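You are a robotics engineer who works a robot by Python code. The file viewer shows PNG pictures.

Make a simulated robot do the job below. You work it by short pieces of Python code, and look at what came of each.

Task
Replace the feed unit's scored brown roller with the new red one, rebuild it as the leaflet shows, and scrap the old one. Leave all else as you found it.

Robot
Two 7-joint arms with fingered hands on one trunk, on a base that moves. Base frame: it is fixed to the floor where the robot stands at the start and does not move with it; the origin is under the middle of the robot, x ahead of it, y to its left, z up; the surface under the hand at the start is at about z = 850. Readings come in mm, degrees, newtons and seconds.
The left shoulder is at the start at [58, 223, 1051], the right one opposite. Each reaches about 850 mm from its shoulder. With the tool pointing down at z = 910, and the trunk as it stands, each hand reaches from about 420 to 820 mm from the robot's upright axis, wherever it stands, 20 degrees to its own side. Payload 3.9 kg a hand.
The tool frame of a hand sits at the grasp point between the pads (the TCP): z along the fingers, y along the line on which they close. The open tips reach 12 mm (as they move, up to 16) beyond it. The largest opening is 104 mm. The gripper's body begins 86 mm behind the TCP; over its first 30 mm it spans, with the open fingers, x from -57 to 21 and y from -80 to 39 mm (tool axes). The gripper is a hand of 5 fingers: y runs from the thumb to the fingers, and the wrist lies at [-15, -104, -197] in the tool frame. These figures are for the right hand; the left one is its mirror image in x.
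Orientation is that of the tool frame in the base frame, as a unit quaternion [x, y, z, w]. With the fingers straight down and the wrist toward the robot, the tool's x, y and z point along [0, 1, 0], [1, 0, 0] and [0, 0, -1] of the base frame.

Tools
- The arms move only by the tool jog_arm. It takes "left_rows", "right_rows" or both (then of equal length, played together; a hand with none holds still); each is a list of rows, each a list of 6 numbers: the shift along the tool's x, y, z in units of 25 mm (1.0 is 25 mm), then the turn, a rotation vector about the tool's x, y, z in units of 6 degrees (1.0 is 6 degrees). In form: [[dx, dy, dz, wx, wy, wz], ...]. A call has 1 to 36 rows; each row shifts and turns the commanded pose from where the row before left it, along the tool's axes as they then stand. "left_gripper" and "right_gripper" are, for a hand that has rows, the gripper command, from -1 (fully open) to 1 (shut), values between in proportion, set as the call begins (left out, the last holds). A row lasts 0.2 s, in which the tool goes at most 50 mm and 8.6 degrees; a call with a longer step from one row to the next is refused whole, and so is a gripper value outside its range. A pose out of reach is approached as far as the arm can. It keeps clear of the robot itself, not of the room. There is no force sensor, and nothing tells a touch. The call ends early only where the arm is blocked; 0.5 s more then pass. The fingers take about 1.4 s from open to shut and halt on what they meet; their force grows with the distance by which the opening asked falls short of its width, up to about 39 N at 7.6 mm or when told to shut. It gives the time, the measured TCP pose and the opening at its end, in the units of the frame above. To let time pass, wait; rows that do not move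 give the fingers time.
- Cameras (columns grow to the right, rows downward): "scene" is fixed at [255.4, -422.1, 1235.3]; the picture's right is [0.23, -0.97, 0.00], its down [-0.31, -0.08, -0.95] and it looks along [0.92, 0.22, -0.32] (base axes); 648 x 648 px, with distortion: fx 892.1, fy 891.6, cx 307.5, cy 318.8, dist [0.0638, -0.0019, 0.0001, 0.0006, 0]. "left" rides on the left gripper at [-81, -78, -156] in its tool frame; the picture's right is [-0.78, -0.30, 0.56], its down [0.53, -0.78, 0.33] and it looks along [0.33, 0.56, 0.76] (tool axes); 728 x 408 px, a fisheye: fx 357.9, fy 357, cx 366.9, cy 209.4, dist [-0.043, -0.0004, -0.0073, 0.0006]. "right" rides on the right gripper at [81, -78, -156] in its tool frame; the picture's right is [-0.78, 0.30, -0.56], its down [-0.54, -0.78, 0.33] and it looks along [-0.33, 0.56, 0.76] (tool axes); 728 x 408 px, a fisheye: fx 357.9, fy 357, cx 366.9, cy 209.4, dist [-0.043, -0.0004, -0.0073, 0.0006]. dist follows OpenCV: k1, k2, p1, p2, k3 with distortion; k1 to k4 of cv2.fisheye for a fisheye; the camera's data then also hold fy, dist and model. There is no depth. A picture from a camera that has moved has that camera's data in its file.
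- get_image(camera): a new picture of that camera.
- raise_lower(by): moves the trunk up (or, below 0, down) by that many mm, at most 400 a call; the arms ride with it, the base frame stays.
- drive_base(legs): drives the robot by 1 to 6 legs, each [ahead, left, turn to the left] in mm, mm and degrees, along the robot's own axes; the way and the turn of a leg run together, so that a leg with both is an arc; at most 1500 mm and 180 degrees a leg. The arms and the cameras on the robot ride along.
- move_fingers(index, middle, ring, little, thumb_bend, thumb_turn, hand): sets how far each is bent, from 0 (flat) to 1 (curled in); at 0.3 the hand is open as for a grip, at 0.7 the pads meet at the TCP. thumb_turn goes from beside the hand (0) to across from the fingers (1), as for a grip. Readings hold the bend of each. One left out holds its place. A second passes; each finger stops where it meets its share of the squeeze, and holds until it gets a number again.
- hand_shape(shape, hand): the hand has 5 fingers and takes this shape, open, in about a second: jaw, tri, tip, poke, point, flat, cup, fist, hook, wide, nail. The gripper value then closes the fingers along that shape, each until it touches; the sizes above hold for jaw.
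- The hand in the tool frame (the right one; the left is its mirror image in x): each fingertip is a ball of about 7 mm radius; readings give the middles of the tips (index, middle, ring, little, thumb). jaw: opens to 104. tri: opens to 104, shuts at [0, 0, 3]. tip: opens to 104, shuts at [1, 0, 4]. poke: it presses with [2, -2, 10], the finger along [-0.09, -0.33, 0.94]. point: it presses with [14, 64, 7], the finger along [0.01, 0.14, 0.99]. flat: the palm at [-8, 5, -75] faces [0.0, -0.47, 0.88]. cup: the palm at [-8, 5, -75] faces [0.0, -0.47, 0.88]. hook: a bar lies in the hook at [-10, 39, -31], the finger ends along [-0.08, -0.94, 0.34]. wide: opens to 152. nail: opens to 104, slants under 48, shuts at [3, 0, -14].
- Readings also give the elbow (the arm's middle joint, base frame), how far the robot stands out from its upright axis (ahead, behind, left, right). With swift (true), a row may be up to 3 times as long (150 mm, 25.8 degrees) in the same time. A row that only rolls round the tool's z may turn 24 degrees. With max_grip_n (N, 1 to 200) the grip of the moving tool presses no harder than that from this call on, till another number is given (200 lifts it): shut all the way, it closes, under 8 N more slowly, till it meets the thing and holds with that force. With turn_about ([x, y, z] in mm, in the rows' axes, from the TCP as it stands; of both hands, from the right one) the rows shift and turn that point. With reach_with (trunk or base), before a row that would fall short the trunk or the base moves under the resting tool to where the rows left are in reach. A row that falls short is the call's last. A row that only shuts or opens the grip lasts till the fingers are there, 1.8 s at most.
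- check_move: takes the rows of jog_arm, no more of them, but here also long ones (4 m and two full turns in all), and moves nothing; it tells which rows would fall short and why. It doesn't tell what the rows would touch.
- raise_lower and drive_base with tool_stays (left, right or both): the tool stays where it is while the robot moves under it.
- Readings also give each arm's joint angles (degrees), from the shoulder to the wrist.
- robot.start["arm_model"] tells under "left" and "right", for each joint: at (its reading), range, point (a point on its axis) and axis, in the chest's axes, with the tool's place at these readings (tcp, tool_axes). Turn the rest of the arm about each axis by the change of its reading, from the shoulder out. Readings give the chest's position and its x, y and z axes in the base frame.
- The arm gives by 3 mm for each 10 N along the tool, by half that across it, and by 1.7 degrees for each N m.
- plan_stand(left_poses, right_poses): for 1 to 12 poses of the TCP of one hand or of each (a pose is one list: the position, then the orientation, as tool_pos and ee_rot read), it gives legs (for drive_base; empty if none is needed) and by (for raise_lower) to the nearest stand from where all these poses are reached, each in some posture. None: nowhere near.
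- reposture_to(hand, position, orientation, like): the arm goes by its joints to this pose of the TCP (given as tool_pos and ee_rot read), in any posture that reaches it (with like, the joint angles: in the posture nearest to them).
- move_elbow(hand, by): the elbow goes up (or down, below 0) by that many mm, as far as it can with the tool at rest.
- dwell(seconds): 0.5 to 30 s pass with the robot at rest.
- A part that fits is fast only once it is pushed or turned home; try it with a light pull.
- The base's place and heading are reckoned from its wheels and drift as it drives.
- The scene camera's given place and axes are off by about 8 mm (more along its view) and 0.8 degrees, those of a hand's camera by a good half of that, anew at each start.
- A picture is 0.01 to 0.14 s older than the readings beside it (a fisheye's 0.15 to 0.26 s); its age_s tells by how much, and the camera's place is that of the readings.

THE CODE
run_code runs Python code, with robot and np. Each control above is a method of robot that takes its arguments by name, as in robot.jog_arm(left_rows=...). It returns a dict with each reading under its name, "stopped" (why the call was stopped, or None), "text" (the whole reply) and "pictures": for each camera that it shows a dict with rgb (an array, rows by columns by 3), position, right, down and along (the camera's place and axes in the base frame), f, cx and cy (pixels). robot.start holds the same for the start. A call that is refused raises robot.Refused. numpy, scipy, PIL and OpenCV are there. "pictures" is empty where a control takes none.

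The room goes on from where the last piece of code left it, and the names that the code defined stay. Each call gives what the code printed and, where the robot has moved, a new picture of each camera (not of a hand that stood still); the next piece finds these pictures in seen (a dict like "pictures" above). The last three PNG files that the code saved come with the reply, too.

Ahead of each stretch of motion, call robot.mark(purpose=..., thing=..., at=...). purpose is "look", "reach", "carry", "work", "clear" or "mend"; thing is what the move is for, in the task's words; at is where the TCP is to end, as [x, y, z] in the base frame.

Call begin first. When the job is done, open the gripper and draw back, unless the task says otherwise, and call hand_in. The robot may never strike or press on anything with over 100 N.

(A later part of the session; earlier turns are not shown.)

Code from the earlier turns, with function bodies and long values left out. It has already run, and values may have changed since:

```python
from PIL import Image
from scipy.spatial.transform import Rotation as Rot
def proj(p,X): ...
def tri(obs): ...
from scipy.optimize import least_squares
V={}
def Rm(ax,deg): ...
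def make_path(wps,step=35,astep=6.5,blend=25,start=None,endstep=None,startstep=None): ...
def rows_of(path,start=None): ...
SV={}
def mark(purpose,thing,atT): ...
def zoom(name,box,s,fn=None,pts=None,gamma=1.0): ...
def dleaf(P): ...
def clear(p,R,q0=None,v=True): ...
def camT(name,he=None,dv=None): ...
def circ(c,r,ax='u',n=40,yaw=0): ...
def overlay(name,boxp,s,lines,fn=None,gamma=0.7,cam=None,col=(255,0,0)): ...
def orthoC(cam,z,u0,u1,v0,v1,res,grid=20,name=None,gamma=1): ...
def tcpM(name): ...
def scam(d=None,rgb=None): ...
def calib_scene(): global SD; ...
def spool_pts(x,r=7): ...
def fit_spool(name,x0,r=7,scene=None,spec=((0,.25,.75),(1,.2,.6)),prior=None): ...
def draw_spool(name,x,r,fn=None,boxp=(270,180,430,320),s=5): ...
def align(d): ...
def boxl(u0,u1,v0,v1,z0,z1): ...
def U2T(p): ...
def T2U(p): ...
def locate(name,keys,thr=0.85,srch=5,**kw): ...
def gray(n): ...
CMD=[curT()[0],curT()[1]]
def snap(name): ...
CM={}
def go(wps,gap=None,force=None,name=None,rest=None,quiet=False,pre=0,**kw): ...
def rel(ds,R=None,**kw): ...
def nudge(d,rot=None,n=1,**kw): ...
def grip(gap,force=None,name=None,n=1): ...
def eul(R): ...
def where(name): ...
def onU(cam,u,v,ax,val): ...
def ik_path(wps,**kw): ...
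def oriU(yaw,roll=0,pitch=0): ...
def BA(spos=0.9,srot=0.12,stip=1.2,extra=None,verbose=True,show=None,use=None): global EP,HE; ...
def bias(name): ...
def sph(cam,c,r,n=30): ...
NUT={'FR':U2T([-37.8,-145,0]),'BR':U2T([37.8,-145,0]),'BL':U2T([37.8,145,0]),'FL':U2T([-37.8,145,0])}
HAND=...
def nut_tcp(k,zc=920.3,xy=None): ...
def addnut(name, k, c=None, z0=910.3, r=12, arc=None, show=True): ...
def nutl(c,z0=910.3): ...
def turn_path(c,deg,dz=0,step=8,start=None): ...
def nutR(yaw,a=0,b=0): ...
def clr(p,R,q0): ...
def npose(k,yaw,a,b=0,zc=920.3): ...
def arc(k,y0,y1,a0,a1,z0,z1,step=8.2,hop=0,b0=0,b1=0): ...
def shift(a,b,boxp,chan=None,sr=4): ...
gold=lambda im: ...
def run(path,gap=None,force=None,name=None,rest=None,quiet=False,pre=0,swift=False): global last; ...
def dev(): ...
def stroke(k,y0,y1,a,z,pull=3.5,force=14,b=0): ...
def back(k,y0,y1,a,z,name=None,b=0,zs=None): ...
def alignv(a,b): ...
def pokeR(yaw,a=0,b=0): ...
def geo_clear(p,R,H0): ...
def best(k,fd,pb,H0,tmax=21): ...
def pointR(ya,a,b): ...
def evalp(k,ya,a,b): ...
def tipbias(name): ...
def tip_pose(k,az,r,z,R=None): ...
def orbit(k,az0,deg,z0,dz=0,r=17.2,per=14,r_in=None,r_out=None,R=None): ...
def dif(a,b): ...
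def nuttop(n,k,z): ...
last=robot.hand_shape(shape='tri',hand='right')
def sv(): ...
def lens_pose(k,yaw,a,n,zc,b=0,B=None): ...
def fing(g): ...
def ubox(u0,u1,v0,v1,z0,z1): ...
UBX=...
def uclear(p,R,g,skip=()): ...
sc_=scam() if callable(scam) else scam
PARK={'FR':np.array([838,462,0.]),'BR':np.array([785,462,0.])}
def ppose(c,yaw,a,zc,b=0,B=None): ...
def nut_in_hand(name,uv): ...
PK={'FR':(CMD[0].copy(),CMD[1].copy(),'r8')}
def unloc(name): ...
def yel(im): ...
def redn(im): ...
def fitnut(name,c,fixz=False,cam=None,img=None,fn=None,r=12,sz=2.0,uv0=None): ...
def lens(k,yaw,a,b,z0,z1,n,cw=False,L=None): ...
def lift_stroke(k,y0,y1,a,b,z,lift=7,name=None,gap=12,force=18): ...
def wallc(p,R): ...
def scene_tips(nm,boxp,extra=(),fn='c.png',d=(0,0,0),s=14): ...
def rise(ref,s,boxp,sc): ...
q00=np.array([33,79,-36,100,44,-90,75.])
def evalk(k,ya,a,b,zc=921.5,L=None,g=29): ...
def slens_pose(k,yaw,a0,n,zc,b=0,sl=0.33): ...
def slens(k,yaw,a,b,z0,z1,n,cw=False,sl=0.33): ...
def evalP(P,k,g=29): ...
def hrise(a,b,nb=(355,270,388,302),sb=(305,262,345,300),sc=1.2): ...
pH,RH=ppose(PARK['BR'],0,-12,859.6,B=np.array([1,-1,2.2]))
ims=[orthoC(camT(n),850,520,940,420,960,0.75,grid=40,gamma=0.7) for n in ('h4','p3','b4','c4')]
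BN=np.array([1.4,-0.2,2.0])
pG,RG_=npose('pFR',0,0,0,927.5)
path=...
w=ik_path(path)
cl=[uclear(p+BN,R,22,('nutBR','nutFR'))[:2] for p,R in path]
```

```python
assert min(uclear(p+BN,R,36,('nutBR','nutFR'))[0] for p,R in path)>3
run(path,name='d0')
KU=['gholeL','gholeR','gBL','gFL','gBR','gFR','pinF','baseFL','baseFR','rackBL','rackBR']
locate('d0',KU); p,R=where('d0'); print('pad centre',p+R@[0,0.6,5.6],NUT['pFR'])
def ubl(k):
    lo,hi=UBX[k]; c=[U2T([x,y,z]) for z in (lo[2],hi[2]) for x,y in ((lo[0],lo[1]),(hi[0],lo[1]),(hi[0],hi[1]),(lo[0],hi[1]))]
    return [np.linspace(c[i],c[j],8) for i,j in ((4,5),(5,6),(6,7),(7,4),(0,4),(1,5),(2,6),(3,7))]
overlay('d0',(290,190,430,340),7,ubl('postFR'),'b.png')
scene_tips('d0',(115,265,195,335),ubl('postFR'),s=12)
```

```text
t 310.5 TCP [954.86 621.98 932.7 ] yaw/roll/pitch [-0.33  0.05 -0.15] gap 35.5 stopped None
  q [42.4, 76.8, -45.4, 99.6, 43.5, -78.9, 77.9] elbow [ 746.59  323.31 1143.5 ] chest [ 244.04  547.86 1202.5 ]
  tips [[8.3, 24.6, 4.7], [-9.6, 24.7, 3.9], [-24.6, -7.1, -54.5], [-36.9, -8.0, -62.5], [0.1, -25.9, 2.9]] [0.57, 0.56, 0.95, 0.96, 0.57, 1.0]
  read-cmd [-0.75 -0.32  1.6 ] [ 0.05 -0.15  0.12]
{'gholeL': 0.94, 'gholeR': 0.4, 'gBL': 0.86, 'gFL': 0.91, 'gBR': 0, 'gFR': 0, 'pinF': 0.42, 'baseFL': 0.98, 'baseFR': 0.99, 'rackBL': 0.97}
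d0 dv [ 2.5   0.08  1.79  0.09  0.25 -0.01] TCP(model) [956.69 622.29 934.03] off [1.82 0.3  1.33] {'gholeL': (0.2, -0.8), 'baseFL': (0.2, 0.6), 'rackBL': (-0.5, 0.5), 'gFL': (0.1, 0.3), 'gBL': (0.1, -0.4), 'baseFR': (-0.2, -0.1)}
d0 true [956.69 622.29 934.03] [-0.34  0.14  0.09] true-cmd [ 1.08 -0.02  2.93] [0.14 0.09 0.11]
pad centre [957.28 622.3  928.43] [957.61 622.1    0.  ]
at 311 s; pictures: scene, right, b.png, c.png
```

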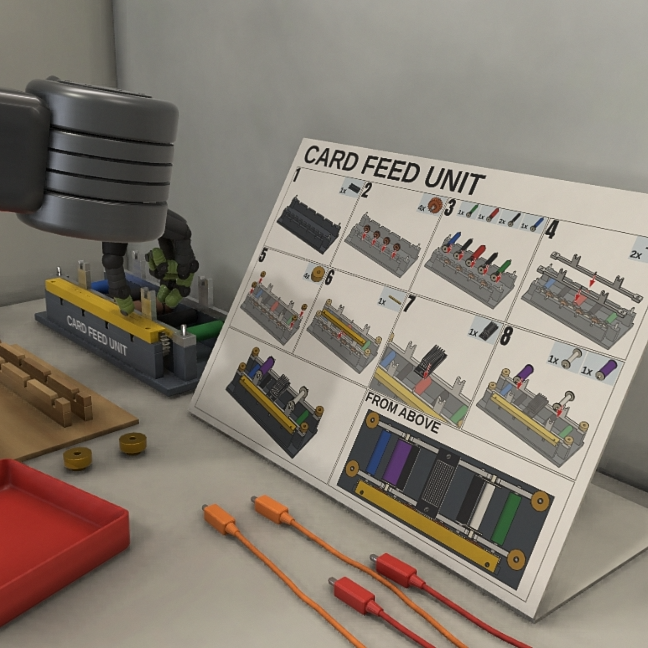

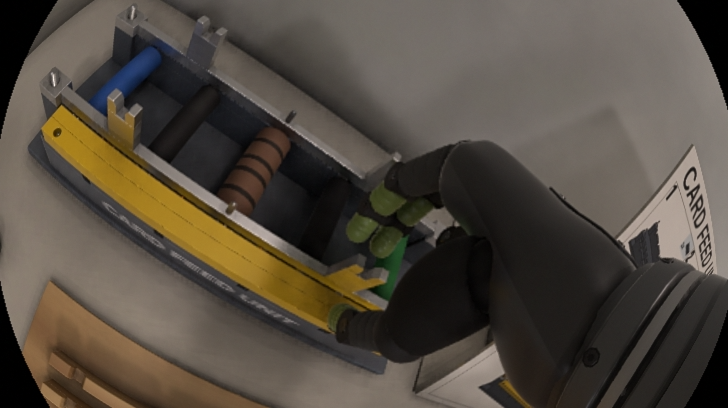

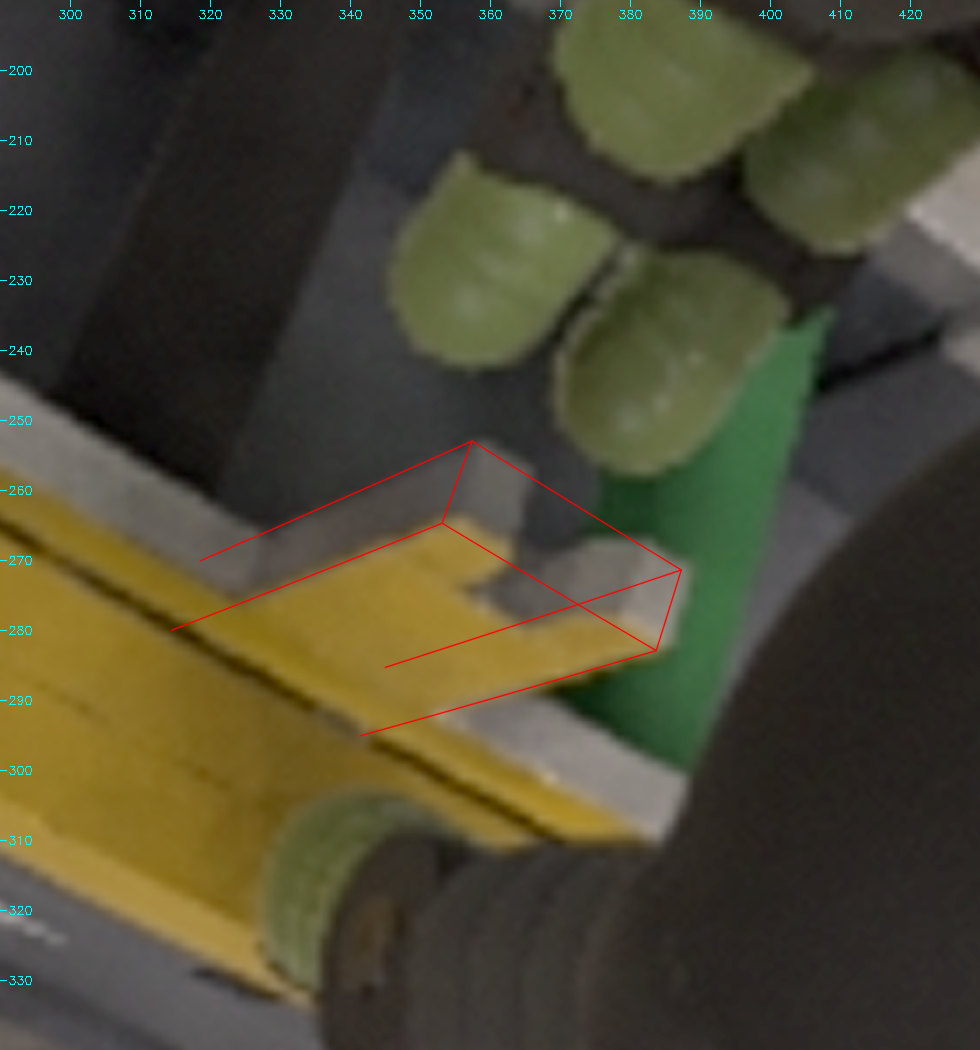

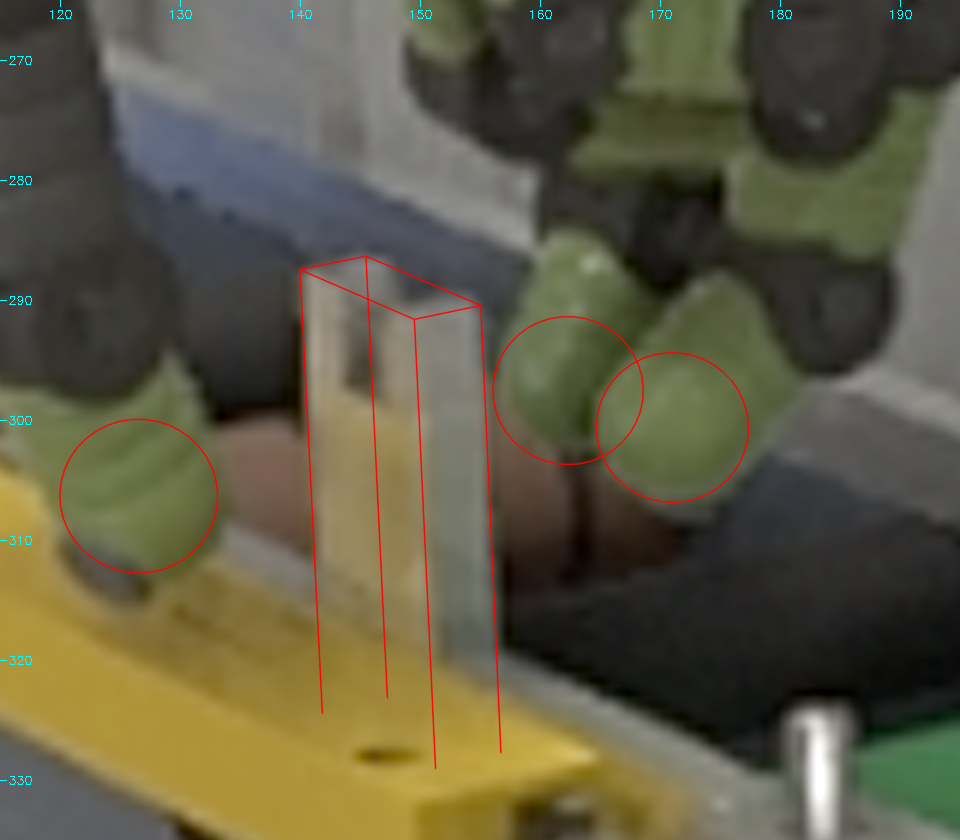

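```python
run([(CMD[0]+[0.2,-0.4,-2.3],CMD[1])]*4,gap=0,force=30,name='d1')
GR={'F':(CMD[0].copy(),CMD[1].copy())}
mark('carry','front rail',[893,520,882])
rel([[0,0,12]],step=6,name='d2')
Image.fromarray(np.vstack([zoom(SV[n],(30,245,210,360),7) for n in ('d1','d2')])).save('c.png')
Image.fromarray(np.hstack([zoom(n,(20,40,420,330),2.2,gamma=0.7) for n in ('d1','d2')])).save('b.png')
```

```text
t 312.2 TCP [956.47 619.69 930.5 ] yaw/roll/pitch [-0.33  0.05 -0.15] gap 3.7 stopped None
  q [42.1, 76.9, -45.5, 99.5, 43.4, -78.4, 78.1] elbow [ 741.5   325.36 1144.3 ] chest [ 244.23  547.75 1202.5 ]
  tips [[9.4, 8.4, 4.5], [-8.9, 9.2, 4.7], [-24.6, -7.1, -54.5], [-36.9, -8.0, -62.5], [-0.2, -10.5, 2.9]] [0.68, 0.68, 0.95, 0.96, 0.68, 1.0]
  read-cmd [ 0.65 -2.22  1.7 ] [ 0.05 -0.15  0.12]
t 313.6 TCP [956.69 619.72 942.5 ] yaw/roll/pitch [-0.43 -0.05 -0.1 ] gap 0.6 stopped None
  q [43.1, 77.1, -44.8, 99.9, 44.2, -80.0, 77.1] elbow [ 746.01  323.63 1146.9 ] chest [ 244.18  547.83 1202.5 ]
  tips [[11.0, 7.8, 3.6], [-7.2, 7.5, 4.0], [-25.1, -4.9, -64.6], [-37.0, -5.2, -70.0], [1.5, -7.0, 1.3]] [0.69, 0.69, 1.0, 1.0, 0.7, 1.0]
  read-cmd [ 0.88 -2.18  1.7 ] [-0.05 -0.1   0.02]
at 314 s; pictures: scene, right, c.png, b.png
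```

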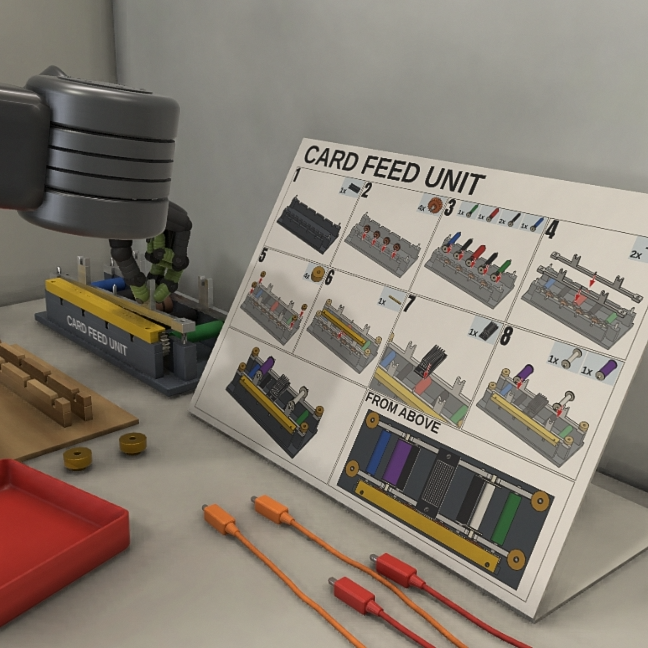

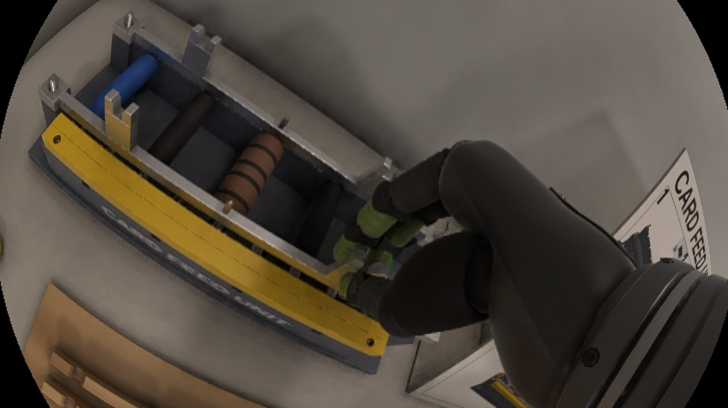

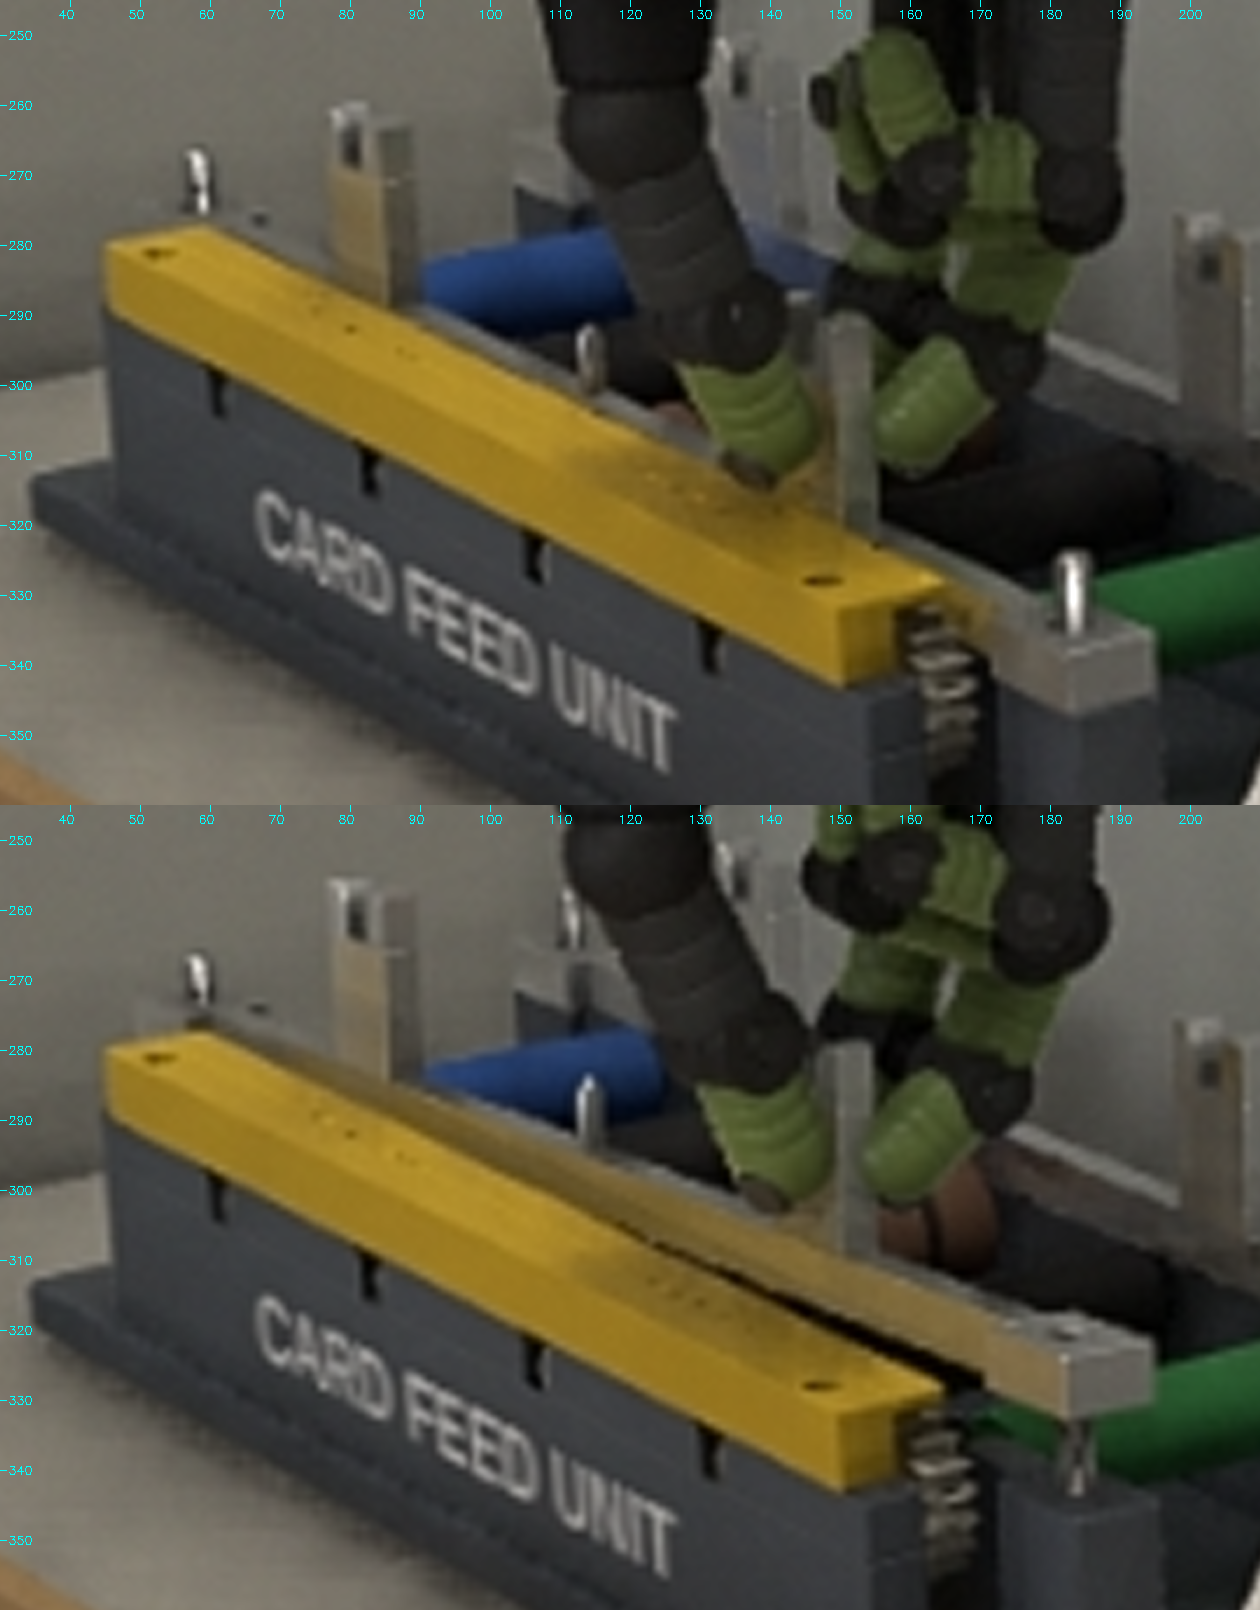

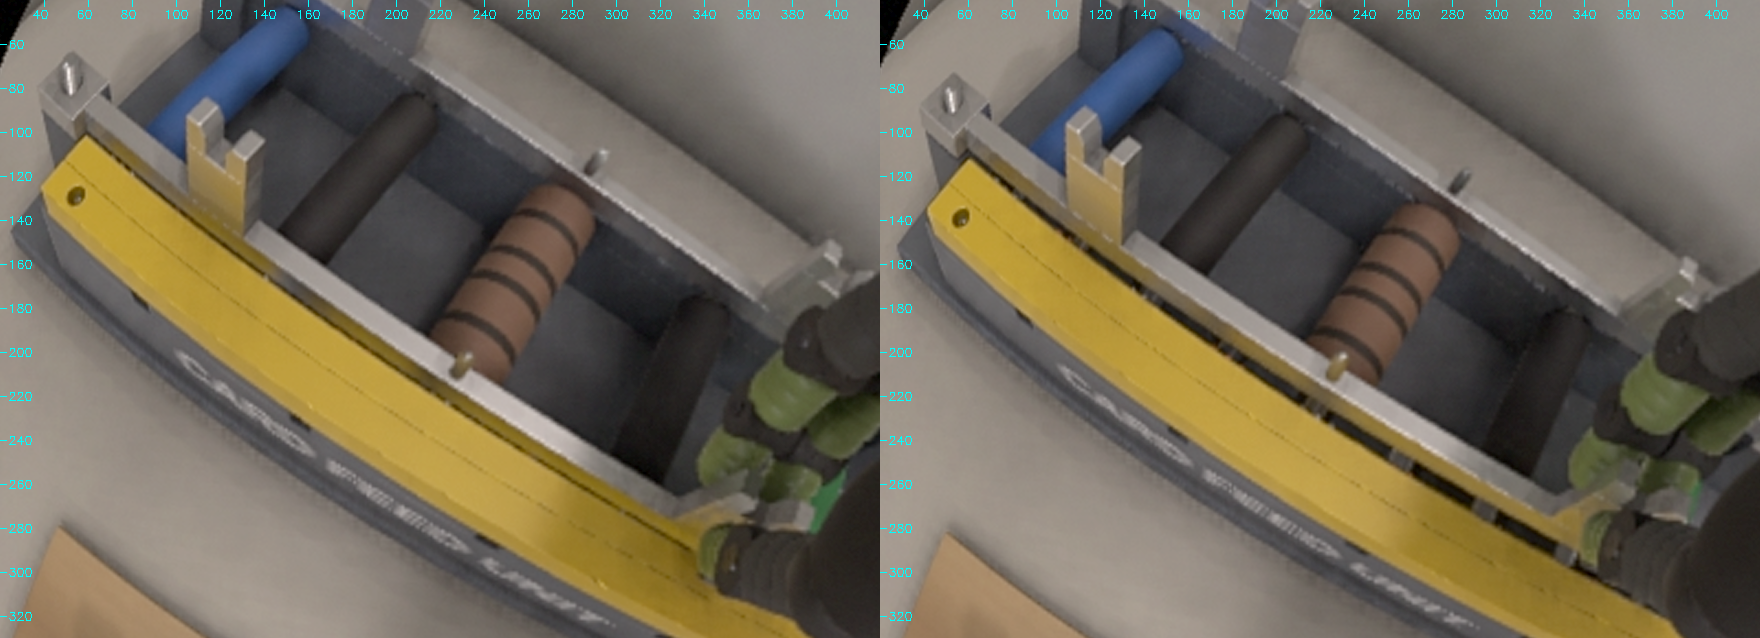

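```python
def about(c,d,rv,start=None):
    p,R=CMD if start is None else start; Q=Rot.from_rotvec(np.radians(rv)).as_matrix(); c=np.array(c,float)
    return Q@(p-c)+c+np.array(d,float),Q@R
def padc(start=None):
    p,R=CMD if start is None else start; return p+R@[0,0,5.6]
go([about(padc(),[0,0,6],[2.8,0,0]),about(padc(),[0,0,24],[3.0,0,0])],step=8,astep=1.5,blend=4,name='d3')
Image.fromarray(zoom(SV['d3'],(30,225,210,360),7)).save('c.png')
zoom('d3',(20,40,420,330),3.2,'b.png',gamma=0.7)
```

```text
t 315.7 TCP [956.63 619.8  966.  ] yaw/roll/pitch [-0.69  2.72 -0.01] gap 0.4 stopped None
  q [43.7, 79.4, -42.8, 101.3, 47.2, -79.6, 77.2] elbow [ 744.48  314.64 1159.4 ] chest [ 243.8   544.52 1201.5 ]
  tips [[11.0, 8.9, 4.3], [-7.6, 4.0, 1.7], [-25.5, -4.5, -66.2], [-36.9, -6.6, -71.7], [4.8, -8.2, 3.2]] [0.68, 0.71, 1.0, 1.0, 0.7, 0.99]
  read-cmd [ 0.82 -1.81  1.21] [-0.28  0.   -0.24]
at 316 s; pictures: scene, right, c.png, b.png
```

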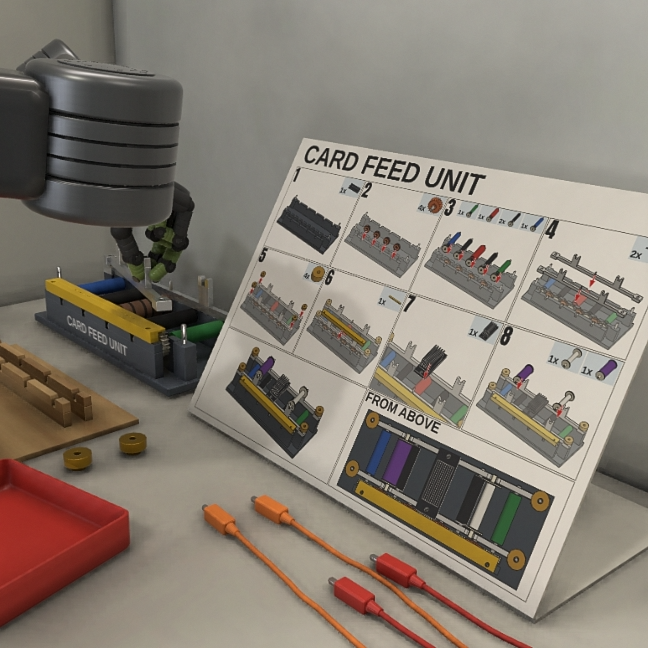

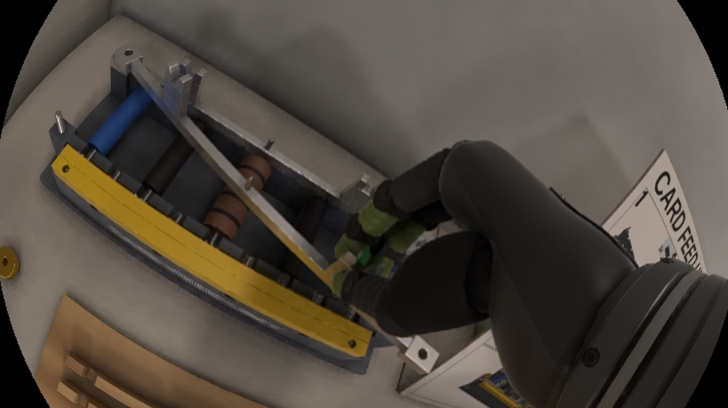

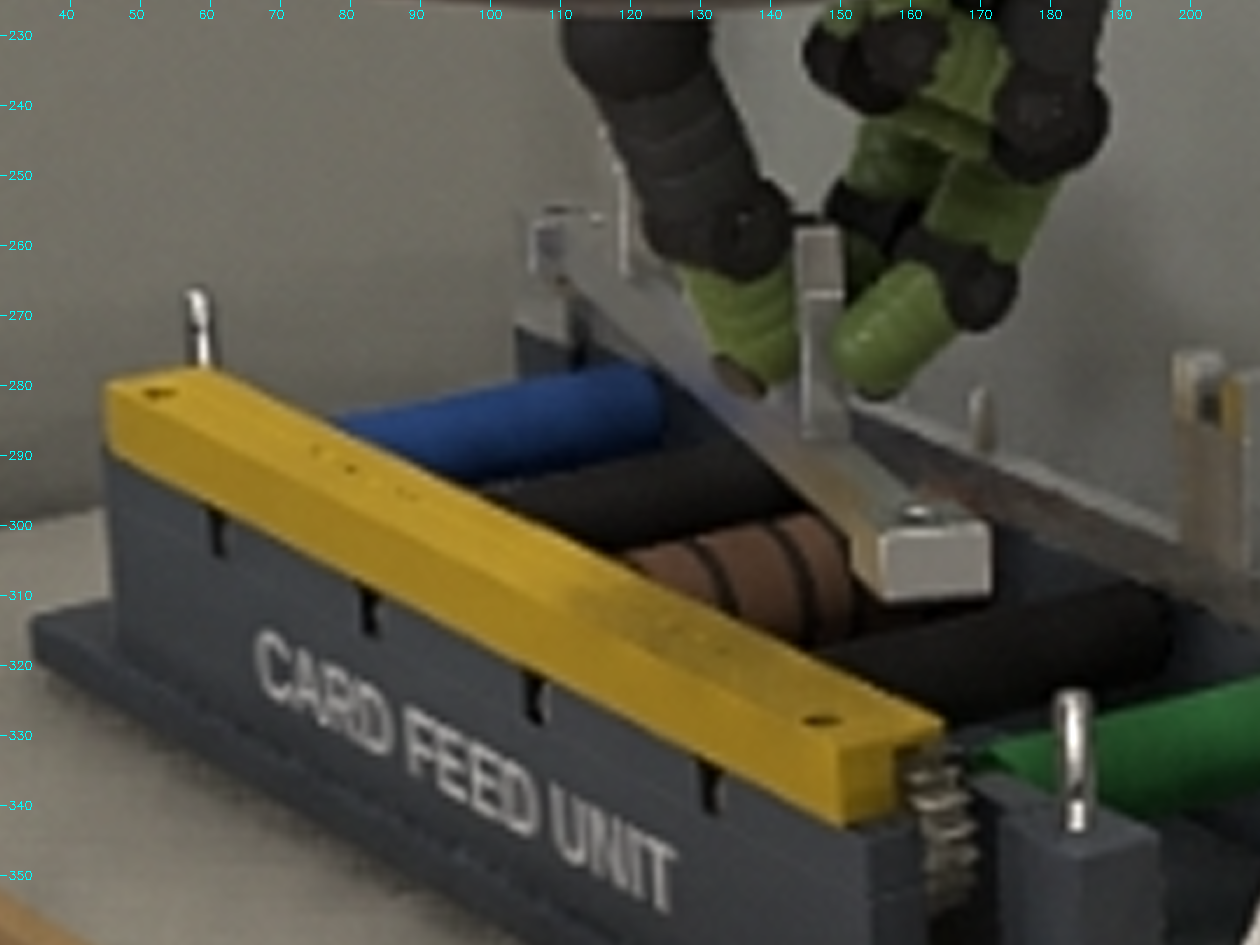

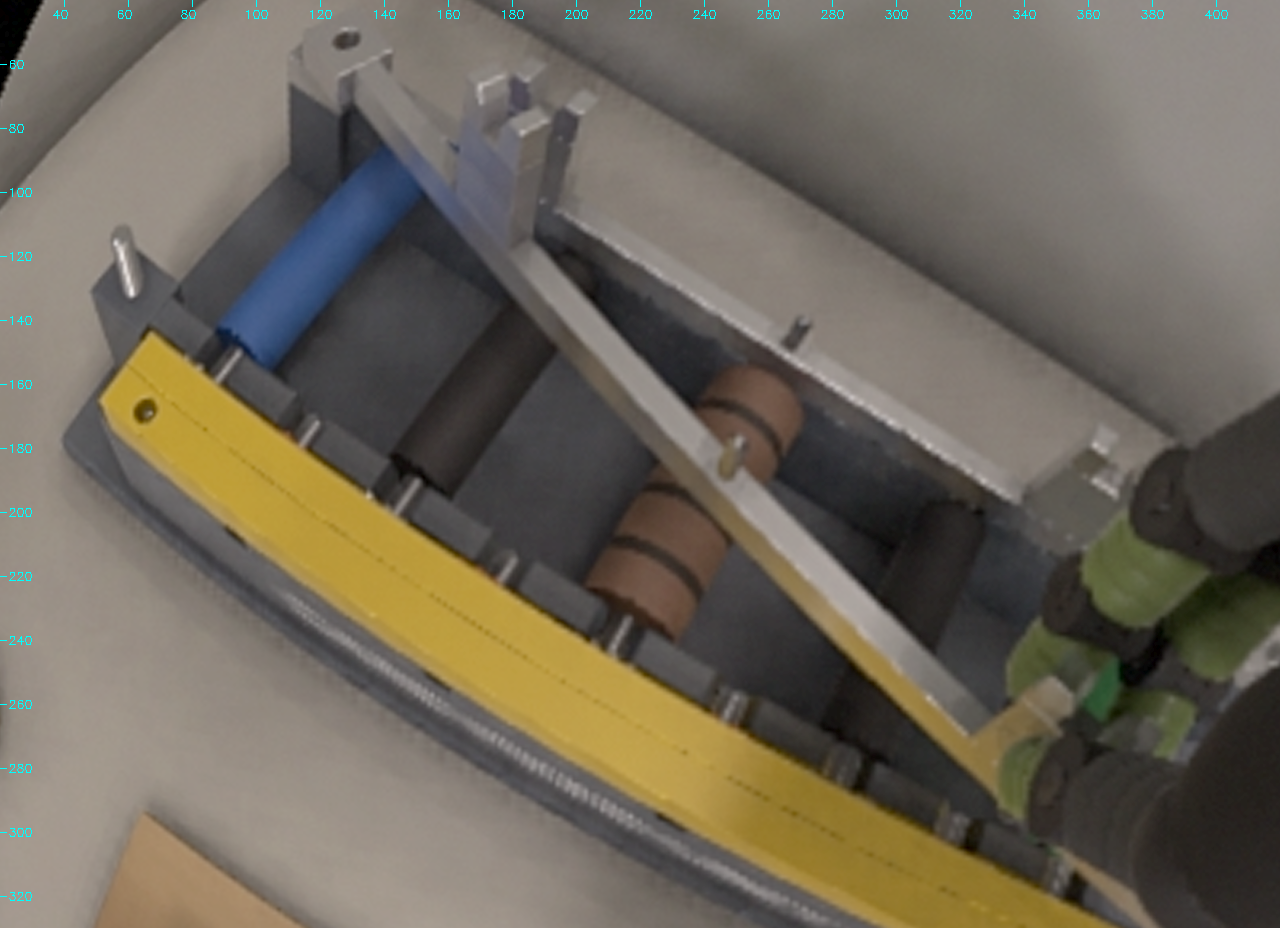

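```python
locate('d3',['gholeL','gholeR','gBL','gFL','gBR','gFR','baseFL','baseFR','rackBL']); p,R=where('d3')
XL,res=tri([(camT('d3'),128.3,52),(sc_,110,255)]); print(XL,res)
XR,res=tri([(camT('d3'),423,354),(sc_,161.8,298.6)]); print(XR,res,np.linalg.norm(XL-XR))
# rail model: origin at centre of bar top, x across, y along (+left), z up
def railbox(lo,hi):
    c=[np.array([x,y,z],float) for z in (lo[2],hi[2]) for x,y in ((lo[0],lo[1]),(hi[0],lo[1]),(hi[0],hi[1]),(lo[0],hi[1]))]
    return [np.linspace(c[i],c[j],max(2,int(np.linalg.norm(c[i]-c[j])/15)+2)) for i,j in ((4,5),(5,6),(6,7),(7,4),(0,4),(1,5),(2,6),(3,7),(0,1),(1,2),(2,3),(3,0))]
RAIL=railbox((-3.5,-137,-9.6),(3.5,137,0))+railbox((-8,137,-9.6),(8,153,0))+railbox((-8,-153,-9.6),(8,-137,0))+railbox((-3.5,65,0),(3.5,85,33.2))+railbox((-3.5,-85,0),(3.5,-65,33.2))+[circ([0,145,0],3.2,'z'),circ([0,-145,0],3.2,'z'),np.array([[0,0,0],[0,0,11.7]])]
RK={'hL':[0,145,0],'hR':[0,-145,0],'pin':[0,0,11.2],'pL1':[0,82,33.2],'pL2':[0,68,33.2],'pR1':[0,-68,33.2],'pR2':[0,-82,33.2]}
def fitrail(obs,x0):
    def f(x):
        Q=Rot.from_euler('zxy',[x[3],x[4],x[5]],degrees=True).as_matrix() if False else (Rm('z',x[3])@Rm('x',x[4])@Rm('y',x[5]))
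        return np.concatenate([proj(cam,Q@RK[k]+x[:3])[0]-uv for cam,k,uv in obs]+[[(x[5]-x0[5])/8]])
    s=least_squares(f,x0,loss='soft_l1',f_scale=1); x=s.x; print('rail centre',x[:3].round(1),'yaw/pitch(left up)/roll',x[3:].round(2),'res',f(x).round(1)); return x[:3],Rm('z',x[3])@Rm('x',x[4])@Rm('y',x[5])
def rl(c,Q): return [L_@Q.T+c for L_ in RAIL]
h=camT('d3')
c,Q=fitrail([(h,'hL',(128.3,52)),(h,'hR',(423,354)),(h,'pin',(251,177.5)),(h,'pL1',(172,66)),(h,'pL2',(186,77.5)),(sc_,'hL',(110,255)),(sc_,'hR',(161.8,298.6))],[980,690,940,-18,0,0])
print('ends',Q@RK['hL']+c,Q@RK['hR']+c,'post in tool',R.T@(Q@[0,-75,15]+c-p))
overlay('d3',(90,20,460,400),3,rl(c,Q),'b.png'); overlay(SV['d3'],(90,230,200,330),10,rl(c,Q),'c.png',cam=sc_)
zoom('d3',(310,220,410,320),10,'a.png',gamma=0.6)
```

```text
{'gholeL': 0.98, 'gholeR': 0.95, 'gBL': 0.93, 'gFL': 0.87, 'gBR': 0.79, 'gFR': 0.91, 'baseFL': 0.99, 'baseFR': 0.99, 'rackBL': 0.98}
d3 dv [ 2.12 -0.02  1.17 -0.    0.27  0.09] TCP(model) [958.12 619.89 966.82] off [1.49 0.09 0.82] {'gholeL': (0.0, -0.5), 'gholeR': (0.0, -0.3), 'baseFL': (0.2, 0.3), 'gFR': (0.4, -0.1), 'rackBL': (-0.5, 0.2), 'gFL': (0.2, 0.3), 'gBL': (-0.1, -0.1), 'baseFR': (-0.5, 0.3)}
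d3 true [958.12 619.89 966.82] [-0.6   2.71  0.26] true-cmd [ 2.31 -1.72  2.03] [-0.29  0.27 -0.15]
[1028.38  830.08  927.85] [array([-0.4,  0.3]), array([ 0.3, -0.1])]
[934.78 555.7  953.42] [array([-0.6,  0.6]), array([ 0.4, -0.3])] 291.0301583922286
rail centre [981.6 692.6 940.9] yaw/pitch(left up)/roll [-18.79  -5.04   0.68] res [ 0.1  0.6 -0.5 -0.   0.2  1.1  0.6 -1.7 -1.3 -0.   0.4 -0.2  0.6 -0.5  0.1]
ends [1028.17  829.32  928.12] [935.12 555.84 953.59] post in tool [2.93 0.04 4.58]
at 316 s; pictures: b.png, c.png, a.png
```

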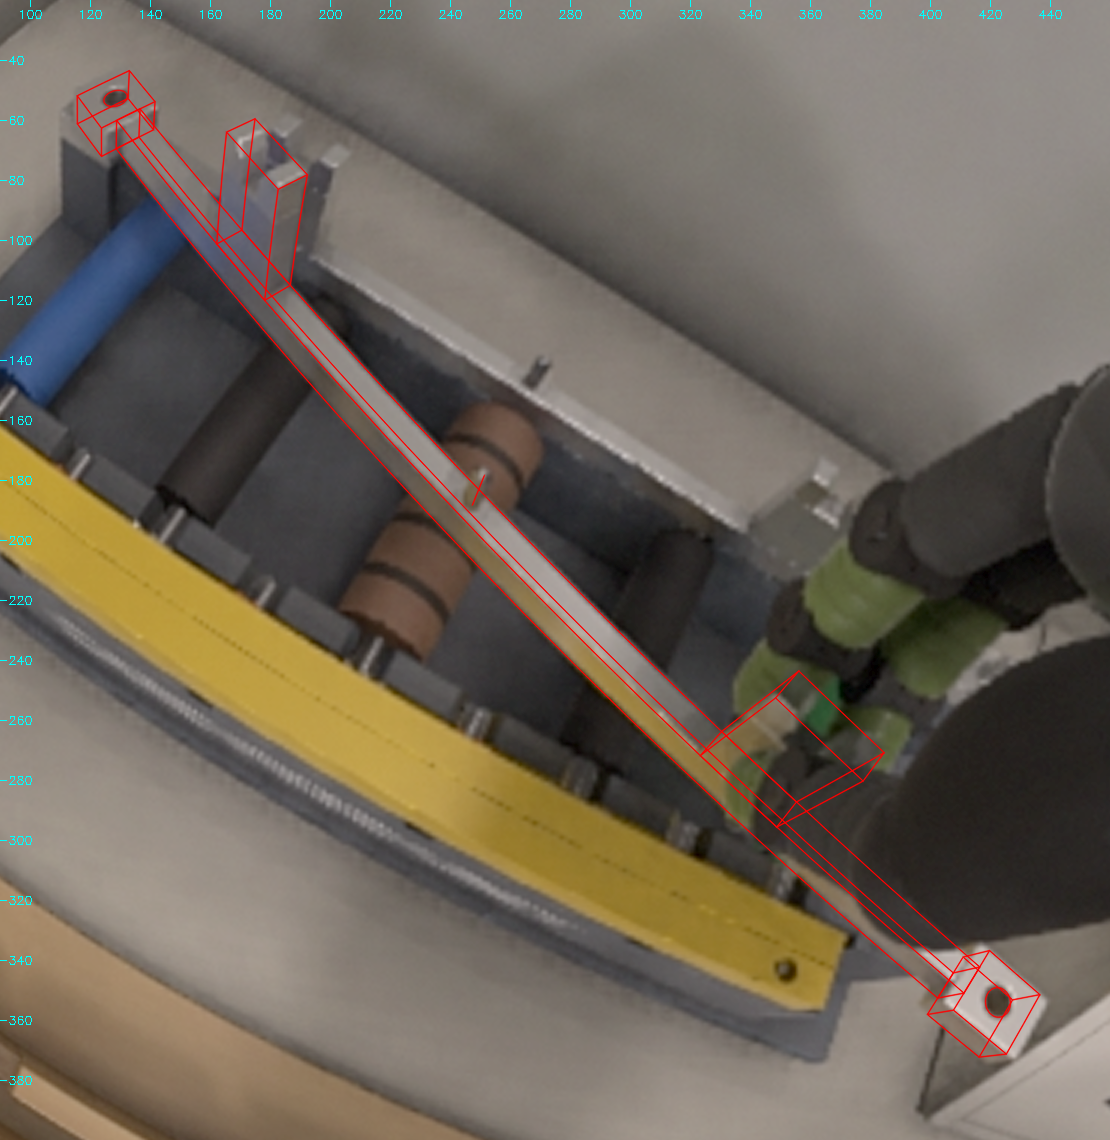

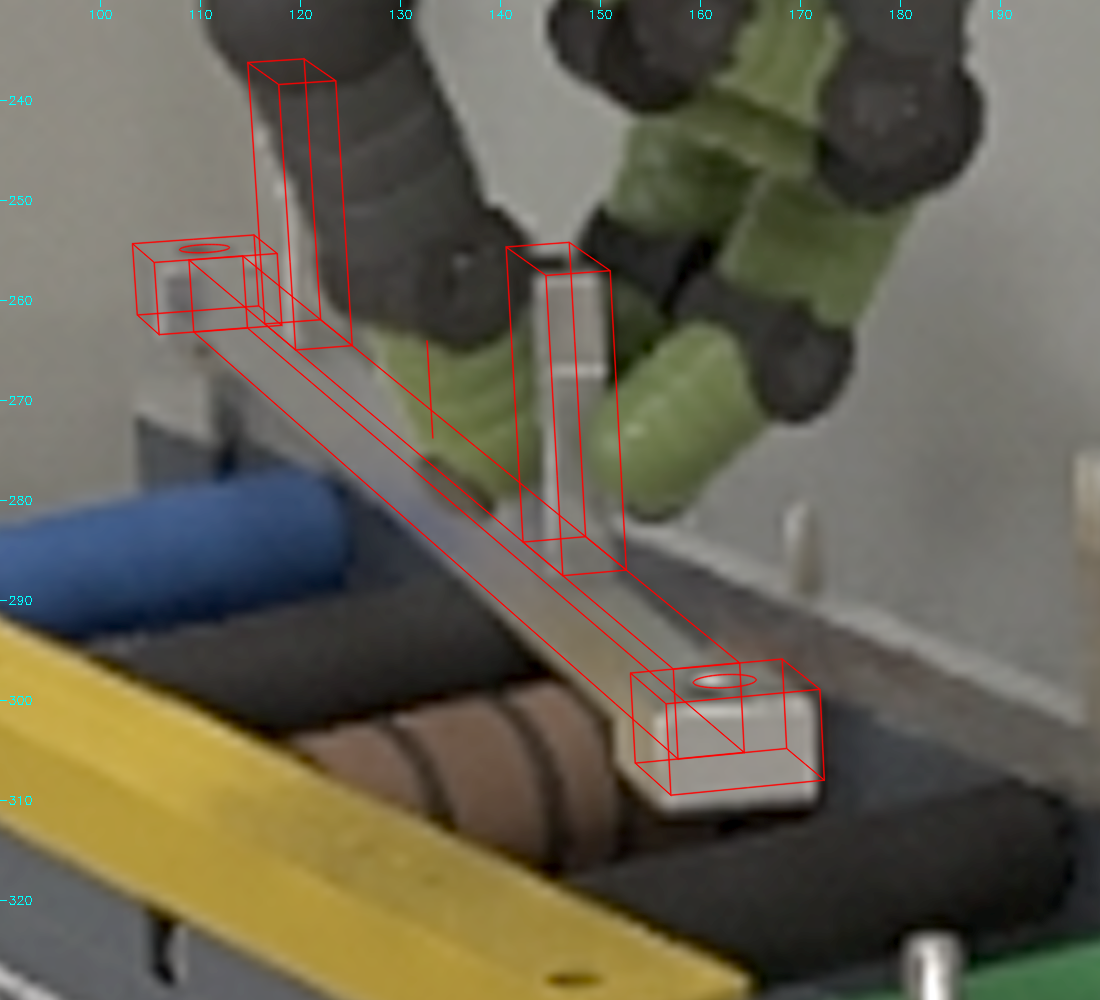

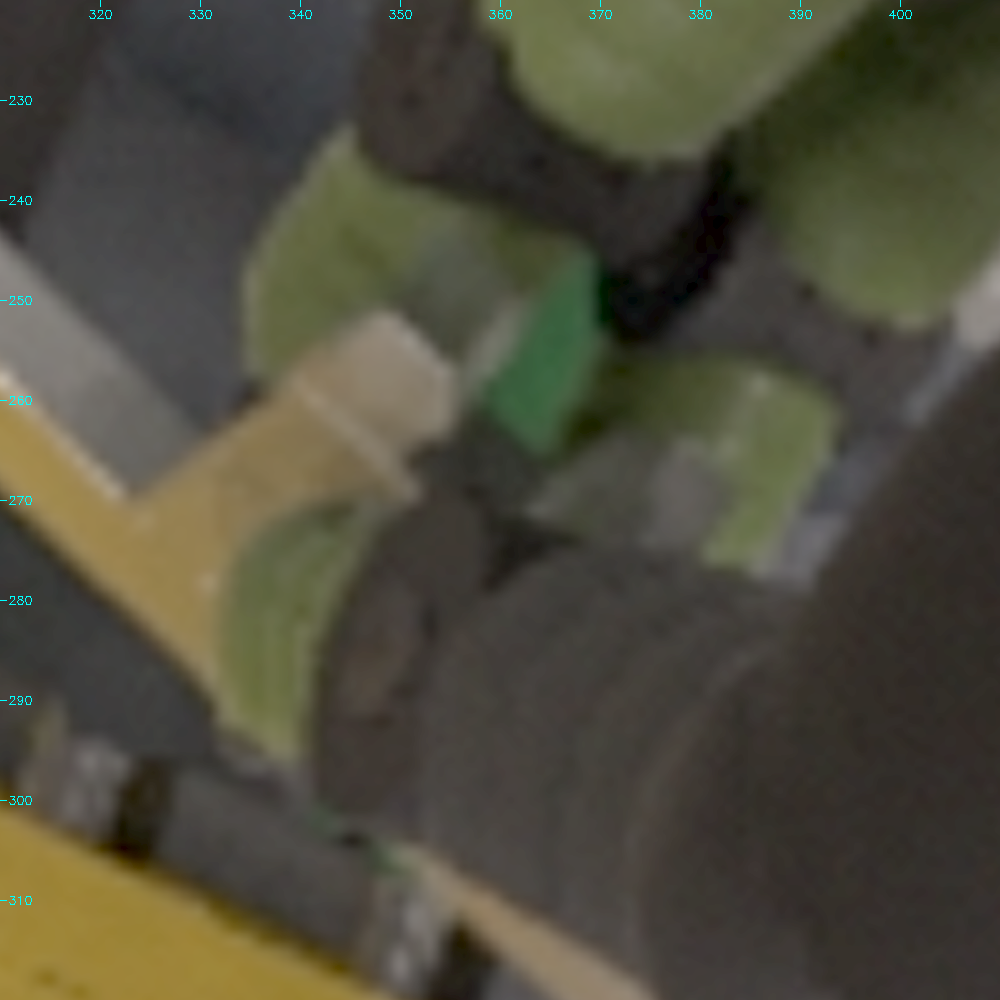

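```python
def inhand(name,c,Q):
    p,R=tcpM(name); return R.T@(c-p),R.T@Q
def hand_for(IH,c,Q,B=(0,0,0)):
    R=Q@IH[1].T; return np.array(c,float)-R@IH[0]-np.array(B),R
IH=inhand('d3',c,Q); B3=bias('d3'); dR3=CM['d3'][1]@tcpM('d3')[1].T
def railpose(post,zb,yaw=0,pitch=0,roll=0):
    Q=Rm('z',yaw)@Rm('x',pitch)@Rm('y',roll); return np.array([post[0],post[1],zb+9.6])-Q@[0,-75,0],Q
W=[hand_for(IH,*railpose((955,620),952,-14,0),B3),hand_for(IH,*railpose((915,575),950,-3,0),B3),hand_for(IH,*railpose((897,522),915,0,0),B3),hand_for(IH,*railpose((897,522),868,0,0),B3)]
path=make_path(W,start=CMD,step=16,astep=2.6,blend=18,startstep=4,endstep=4)
w=ik_path(path); print(len(path))
for p_,R_ in path[::2]:
    Q_=R_@IH[1]; c_=p_+B3+R_@IH[0]; print((Q_@[0,153,-9.6]+c_).round(0),(Q_@[0,-153,-9.6]+c_).round(0),round(dleaf(Q_@[0,-153,0]+c_)[0]),uclear(p_+B3,R_,8,('nutFR','postFR'))[:2])
```

```text
8 rows; leaflet 24 wall 99 ikerr 0.0 end q [ 39. 106. -72. 115.  39. -32.  88.] elbow [ 687.  228. 1259.]
16
[1027.  837.  924.] [933. 547. 945.] 68 (np.float64(40.9), 'guard')
[1014.  840.  944.] [935. 544. 950.] 66 (np.float64(49.2), 'guard')
[983. 829. 951.] [928. 528. 951.] 59 (np.float64(52.1), 'guard')
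[944. 811. 950.] [916. 506. 950.] 59 (np.float64(51.7), 'guard')
[919. 788. 940.] [907. 483. 940.] 60 (np.float64(45.1), 'guard')
[904. 763. 924.] [900. 457. 924.] 56 (np.float64(41.5), 'guard')
[897. 750. 899.] [897. 444. 899.] 47 (np.float64(33.7), 'blkFR')
[897. 750. 873.] [897. 444. 873.] 34 (np.float64(20.8), 'blkFR')
at 316 s; pictures: none, as the robot has not moved
```

```python
run(path,name='d4')
locate('d4',KU); p,R=where('d4'); Q=R@IH[1]; c=p+R@IH[0]
overlay('d4',(40,20,460,400),2.8,rl(c,Q),'b.png'); overlay(SV['d4'],(30,270,230,440),6,rl(c,Q),'c.png',cam=sc_)
```

```text
t 319.9 TCP [900.29 518.44 914.4 ] yaw/roll/pitch [18.09  8.01 -0.26] gap 0.0 stopped None
  q [40.5, 107.8, -71.3, 114.9, 43.0, -31.7, 84.2] elbow [ 680.88  231.01 1268.8 ] chest [ 239.83  544.8  1200.  ]
  tips [[6.4, -3.6, -0.9], [-8.9, 11.7, 7.6], [-25.1, -5.7, -63.1], [-36.9, -5.7, -68.9], [-8.9, 9.4, -3.0]] [0.74, 0.64, 1.0, 1.0, 0.75, 1.0]
  read-cmd [ 4.69 -1.91 19.66] [ 0.49 -0.69 -0.21]
{'gholeR': 0.97, 'gBR': 0, 'gFR': 0, 'pinF': 0, 'baseFL': 0.99, 'baseFR': 0.9, 'rackBL': 0, 'rackBR': 0.6}
d4 dv [ 3.13  1.3  -1.89  0.15 -0.27  0.29] TCP(model) [904.3  520.65 912.9 ] off [ 4.01  2.21 -1.5 ] {'gholeR': (-0.5, 0.8), 'baseFL': (-0.1, -0.3), 'baseFR': (0.8, -0.8)}
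d4 true [904.3  520.65 912.9 ] [18.38  8.16 -0.49] true-cmd [ 8.7   0.31 18.16] [ 0.64 -0.95  0.07]
at 320 s; pictures: scene, right, b.png, c.png
```

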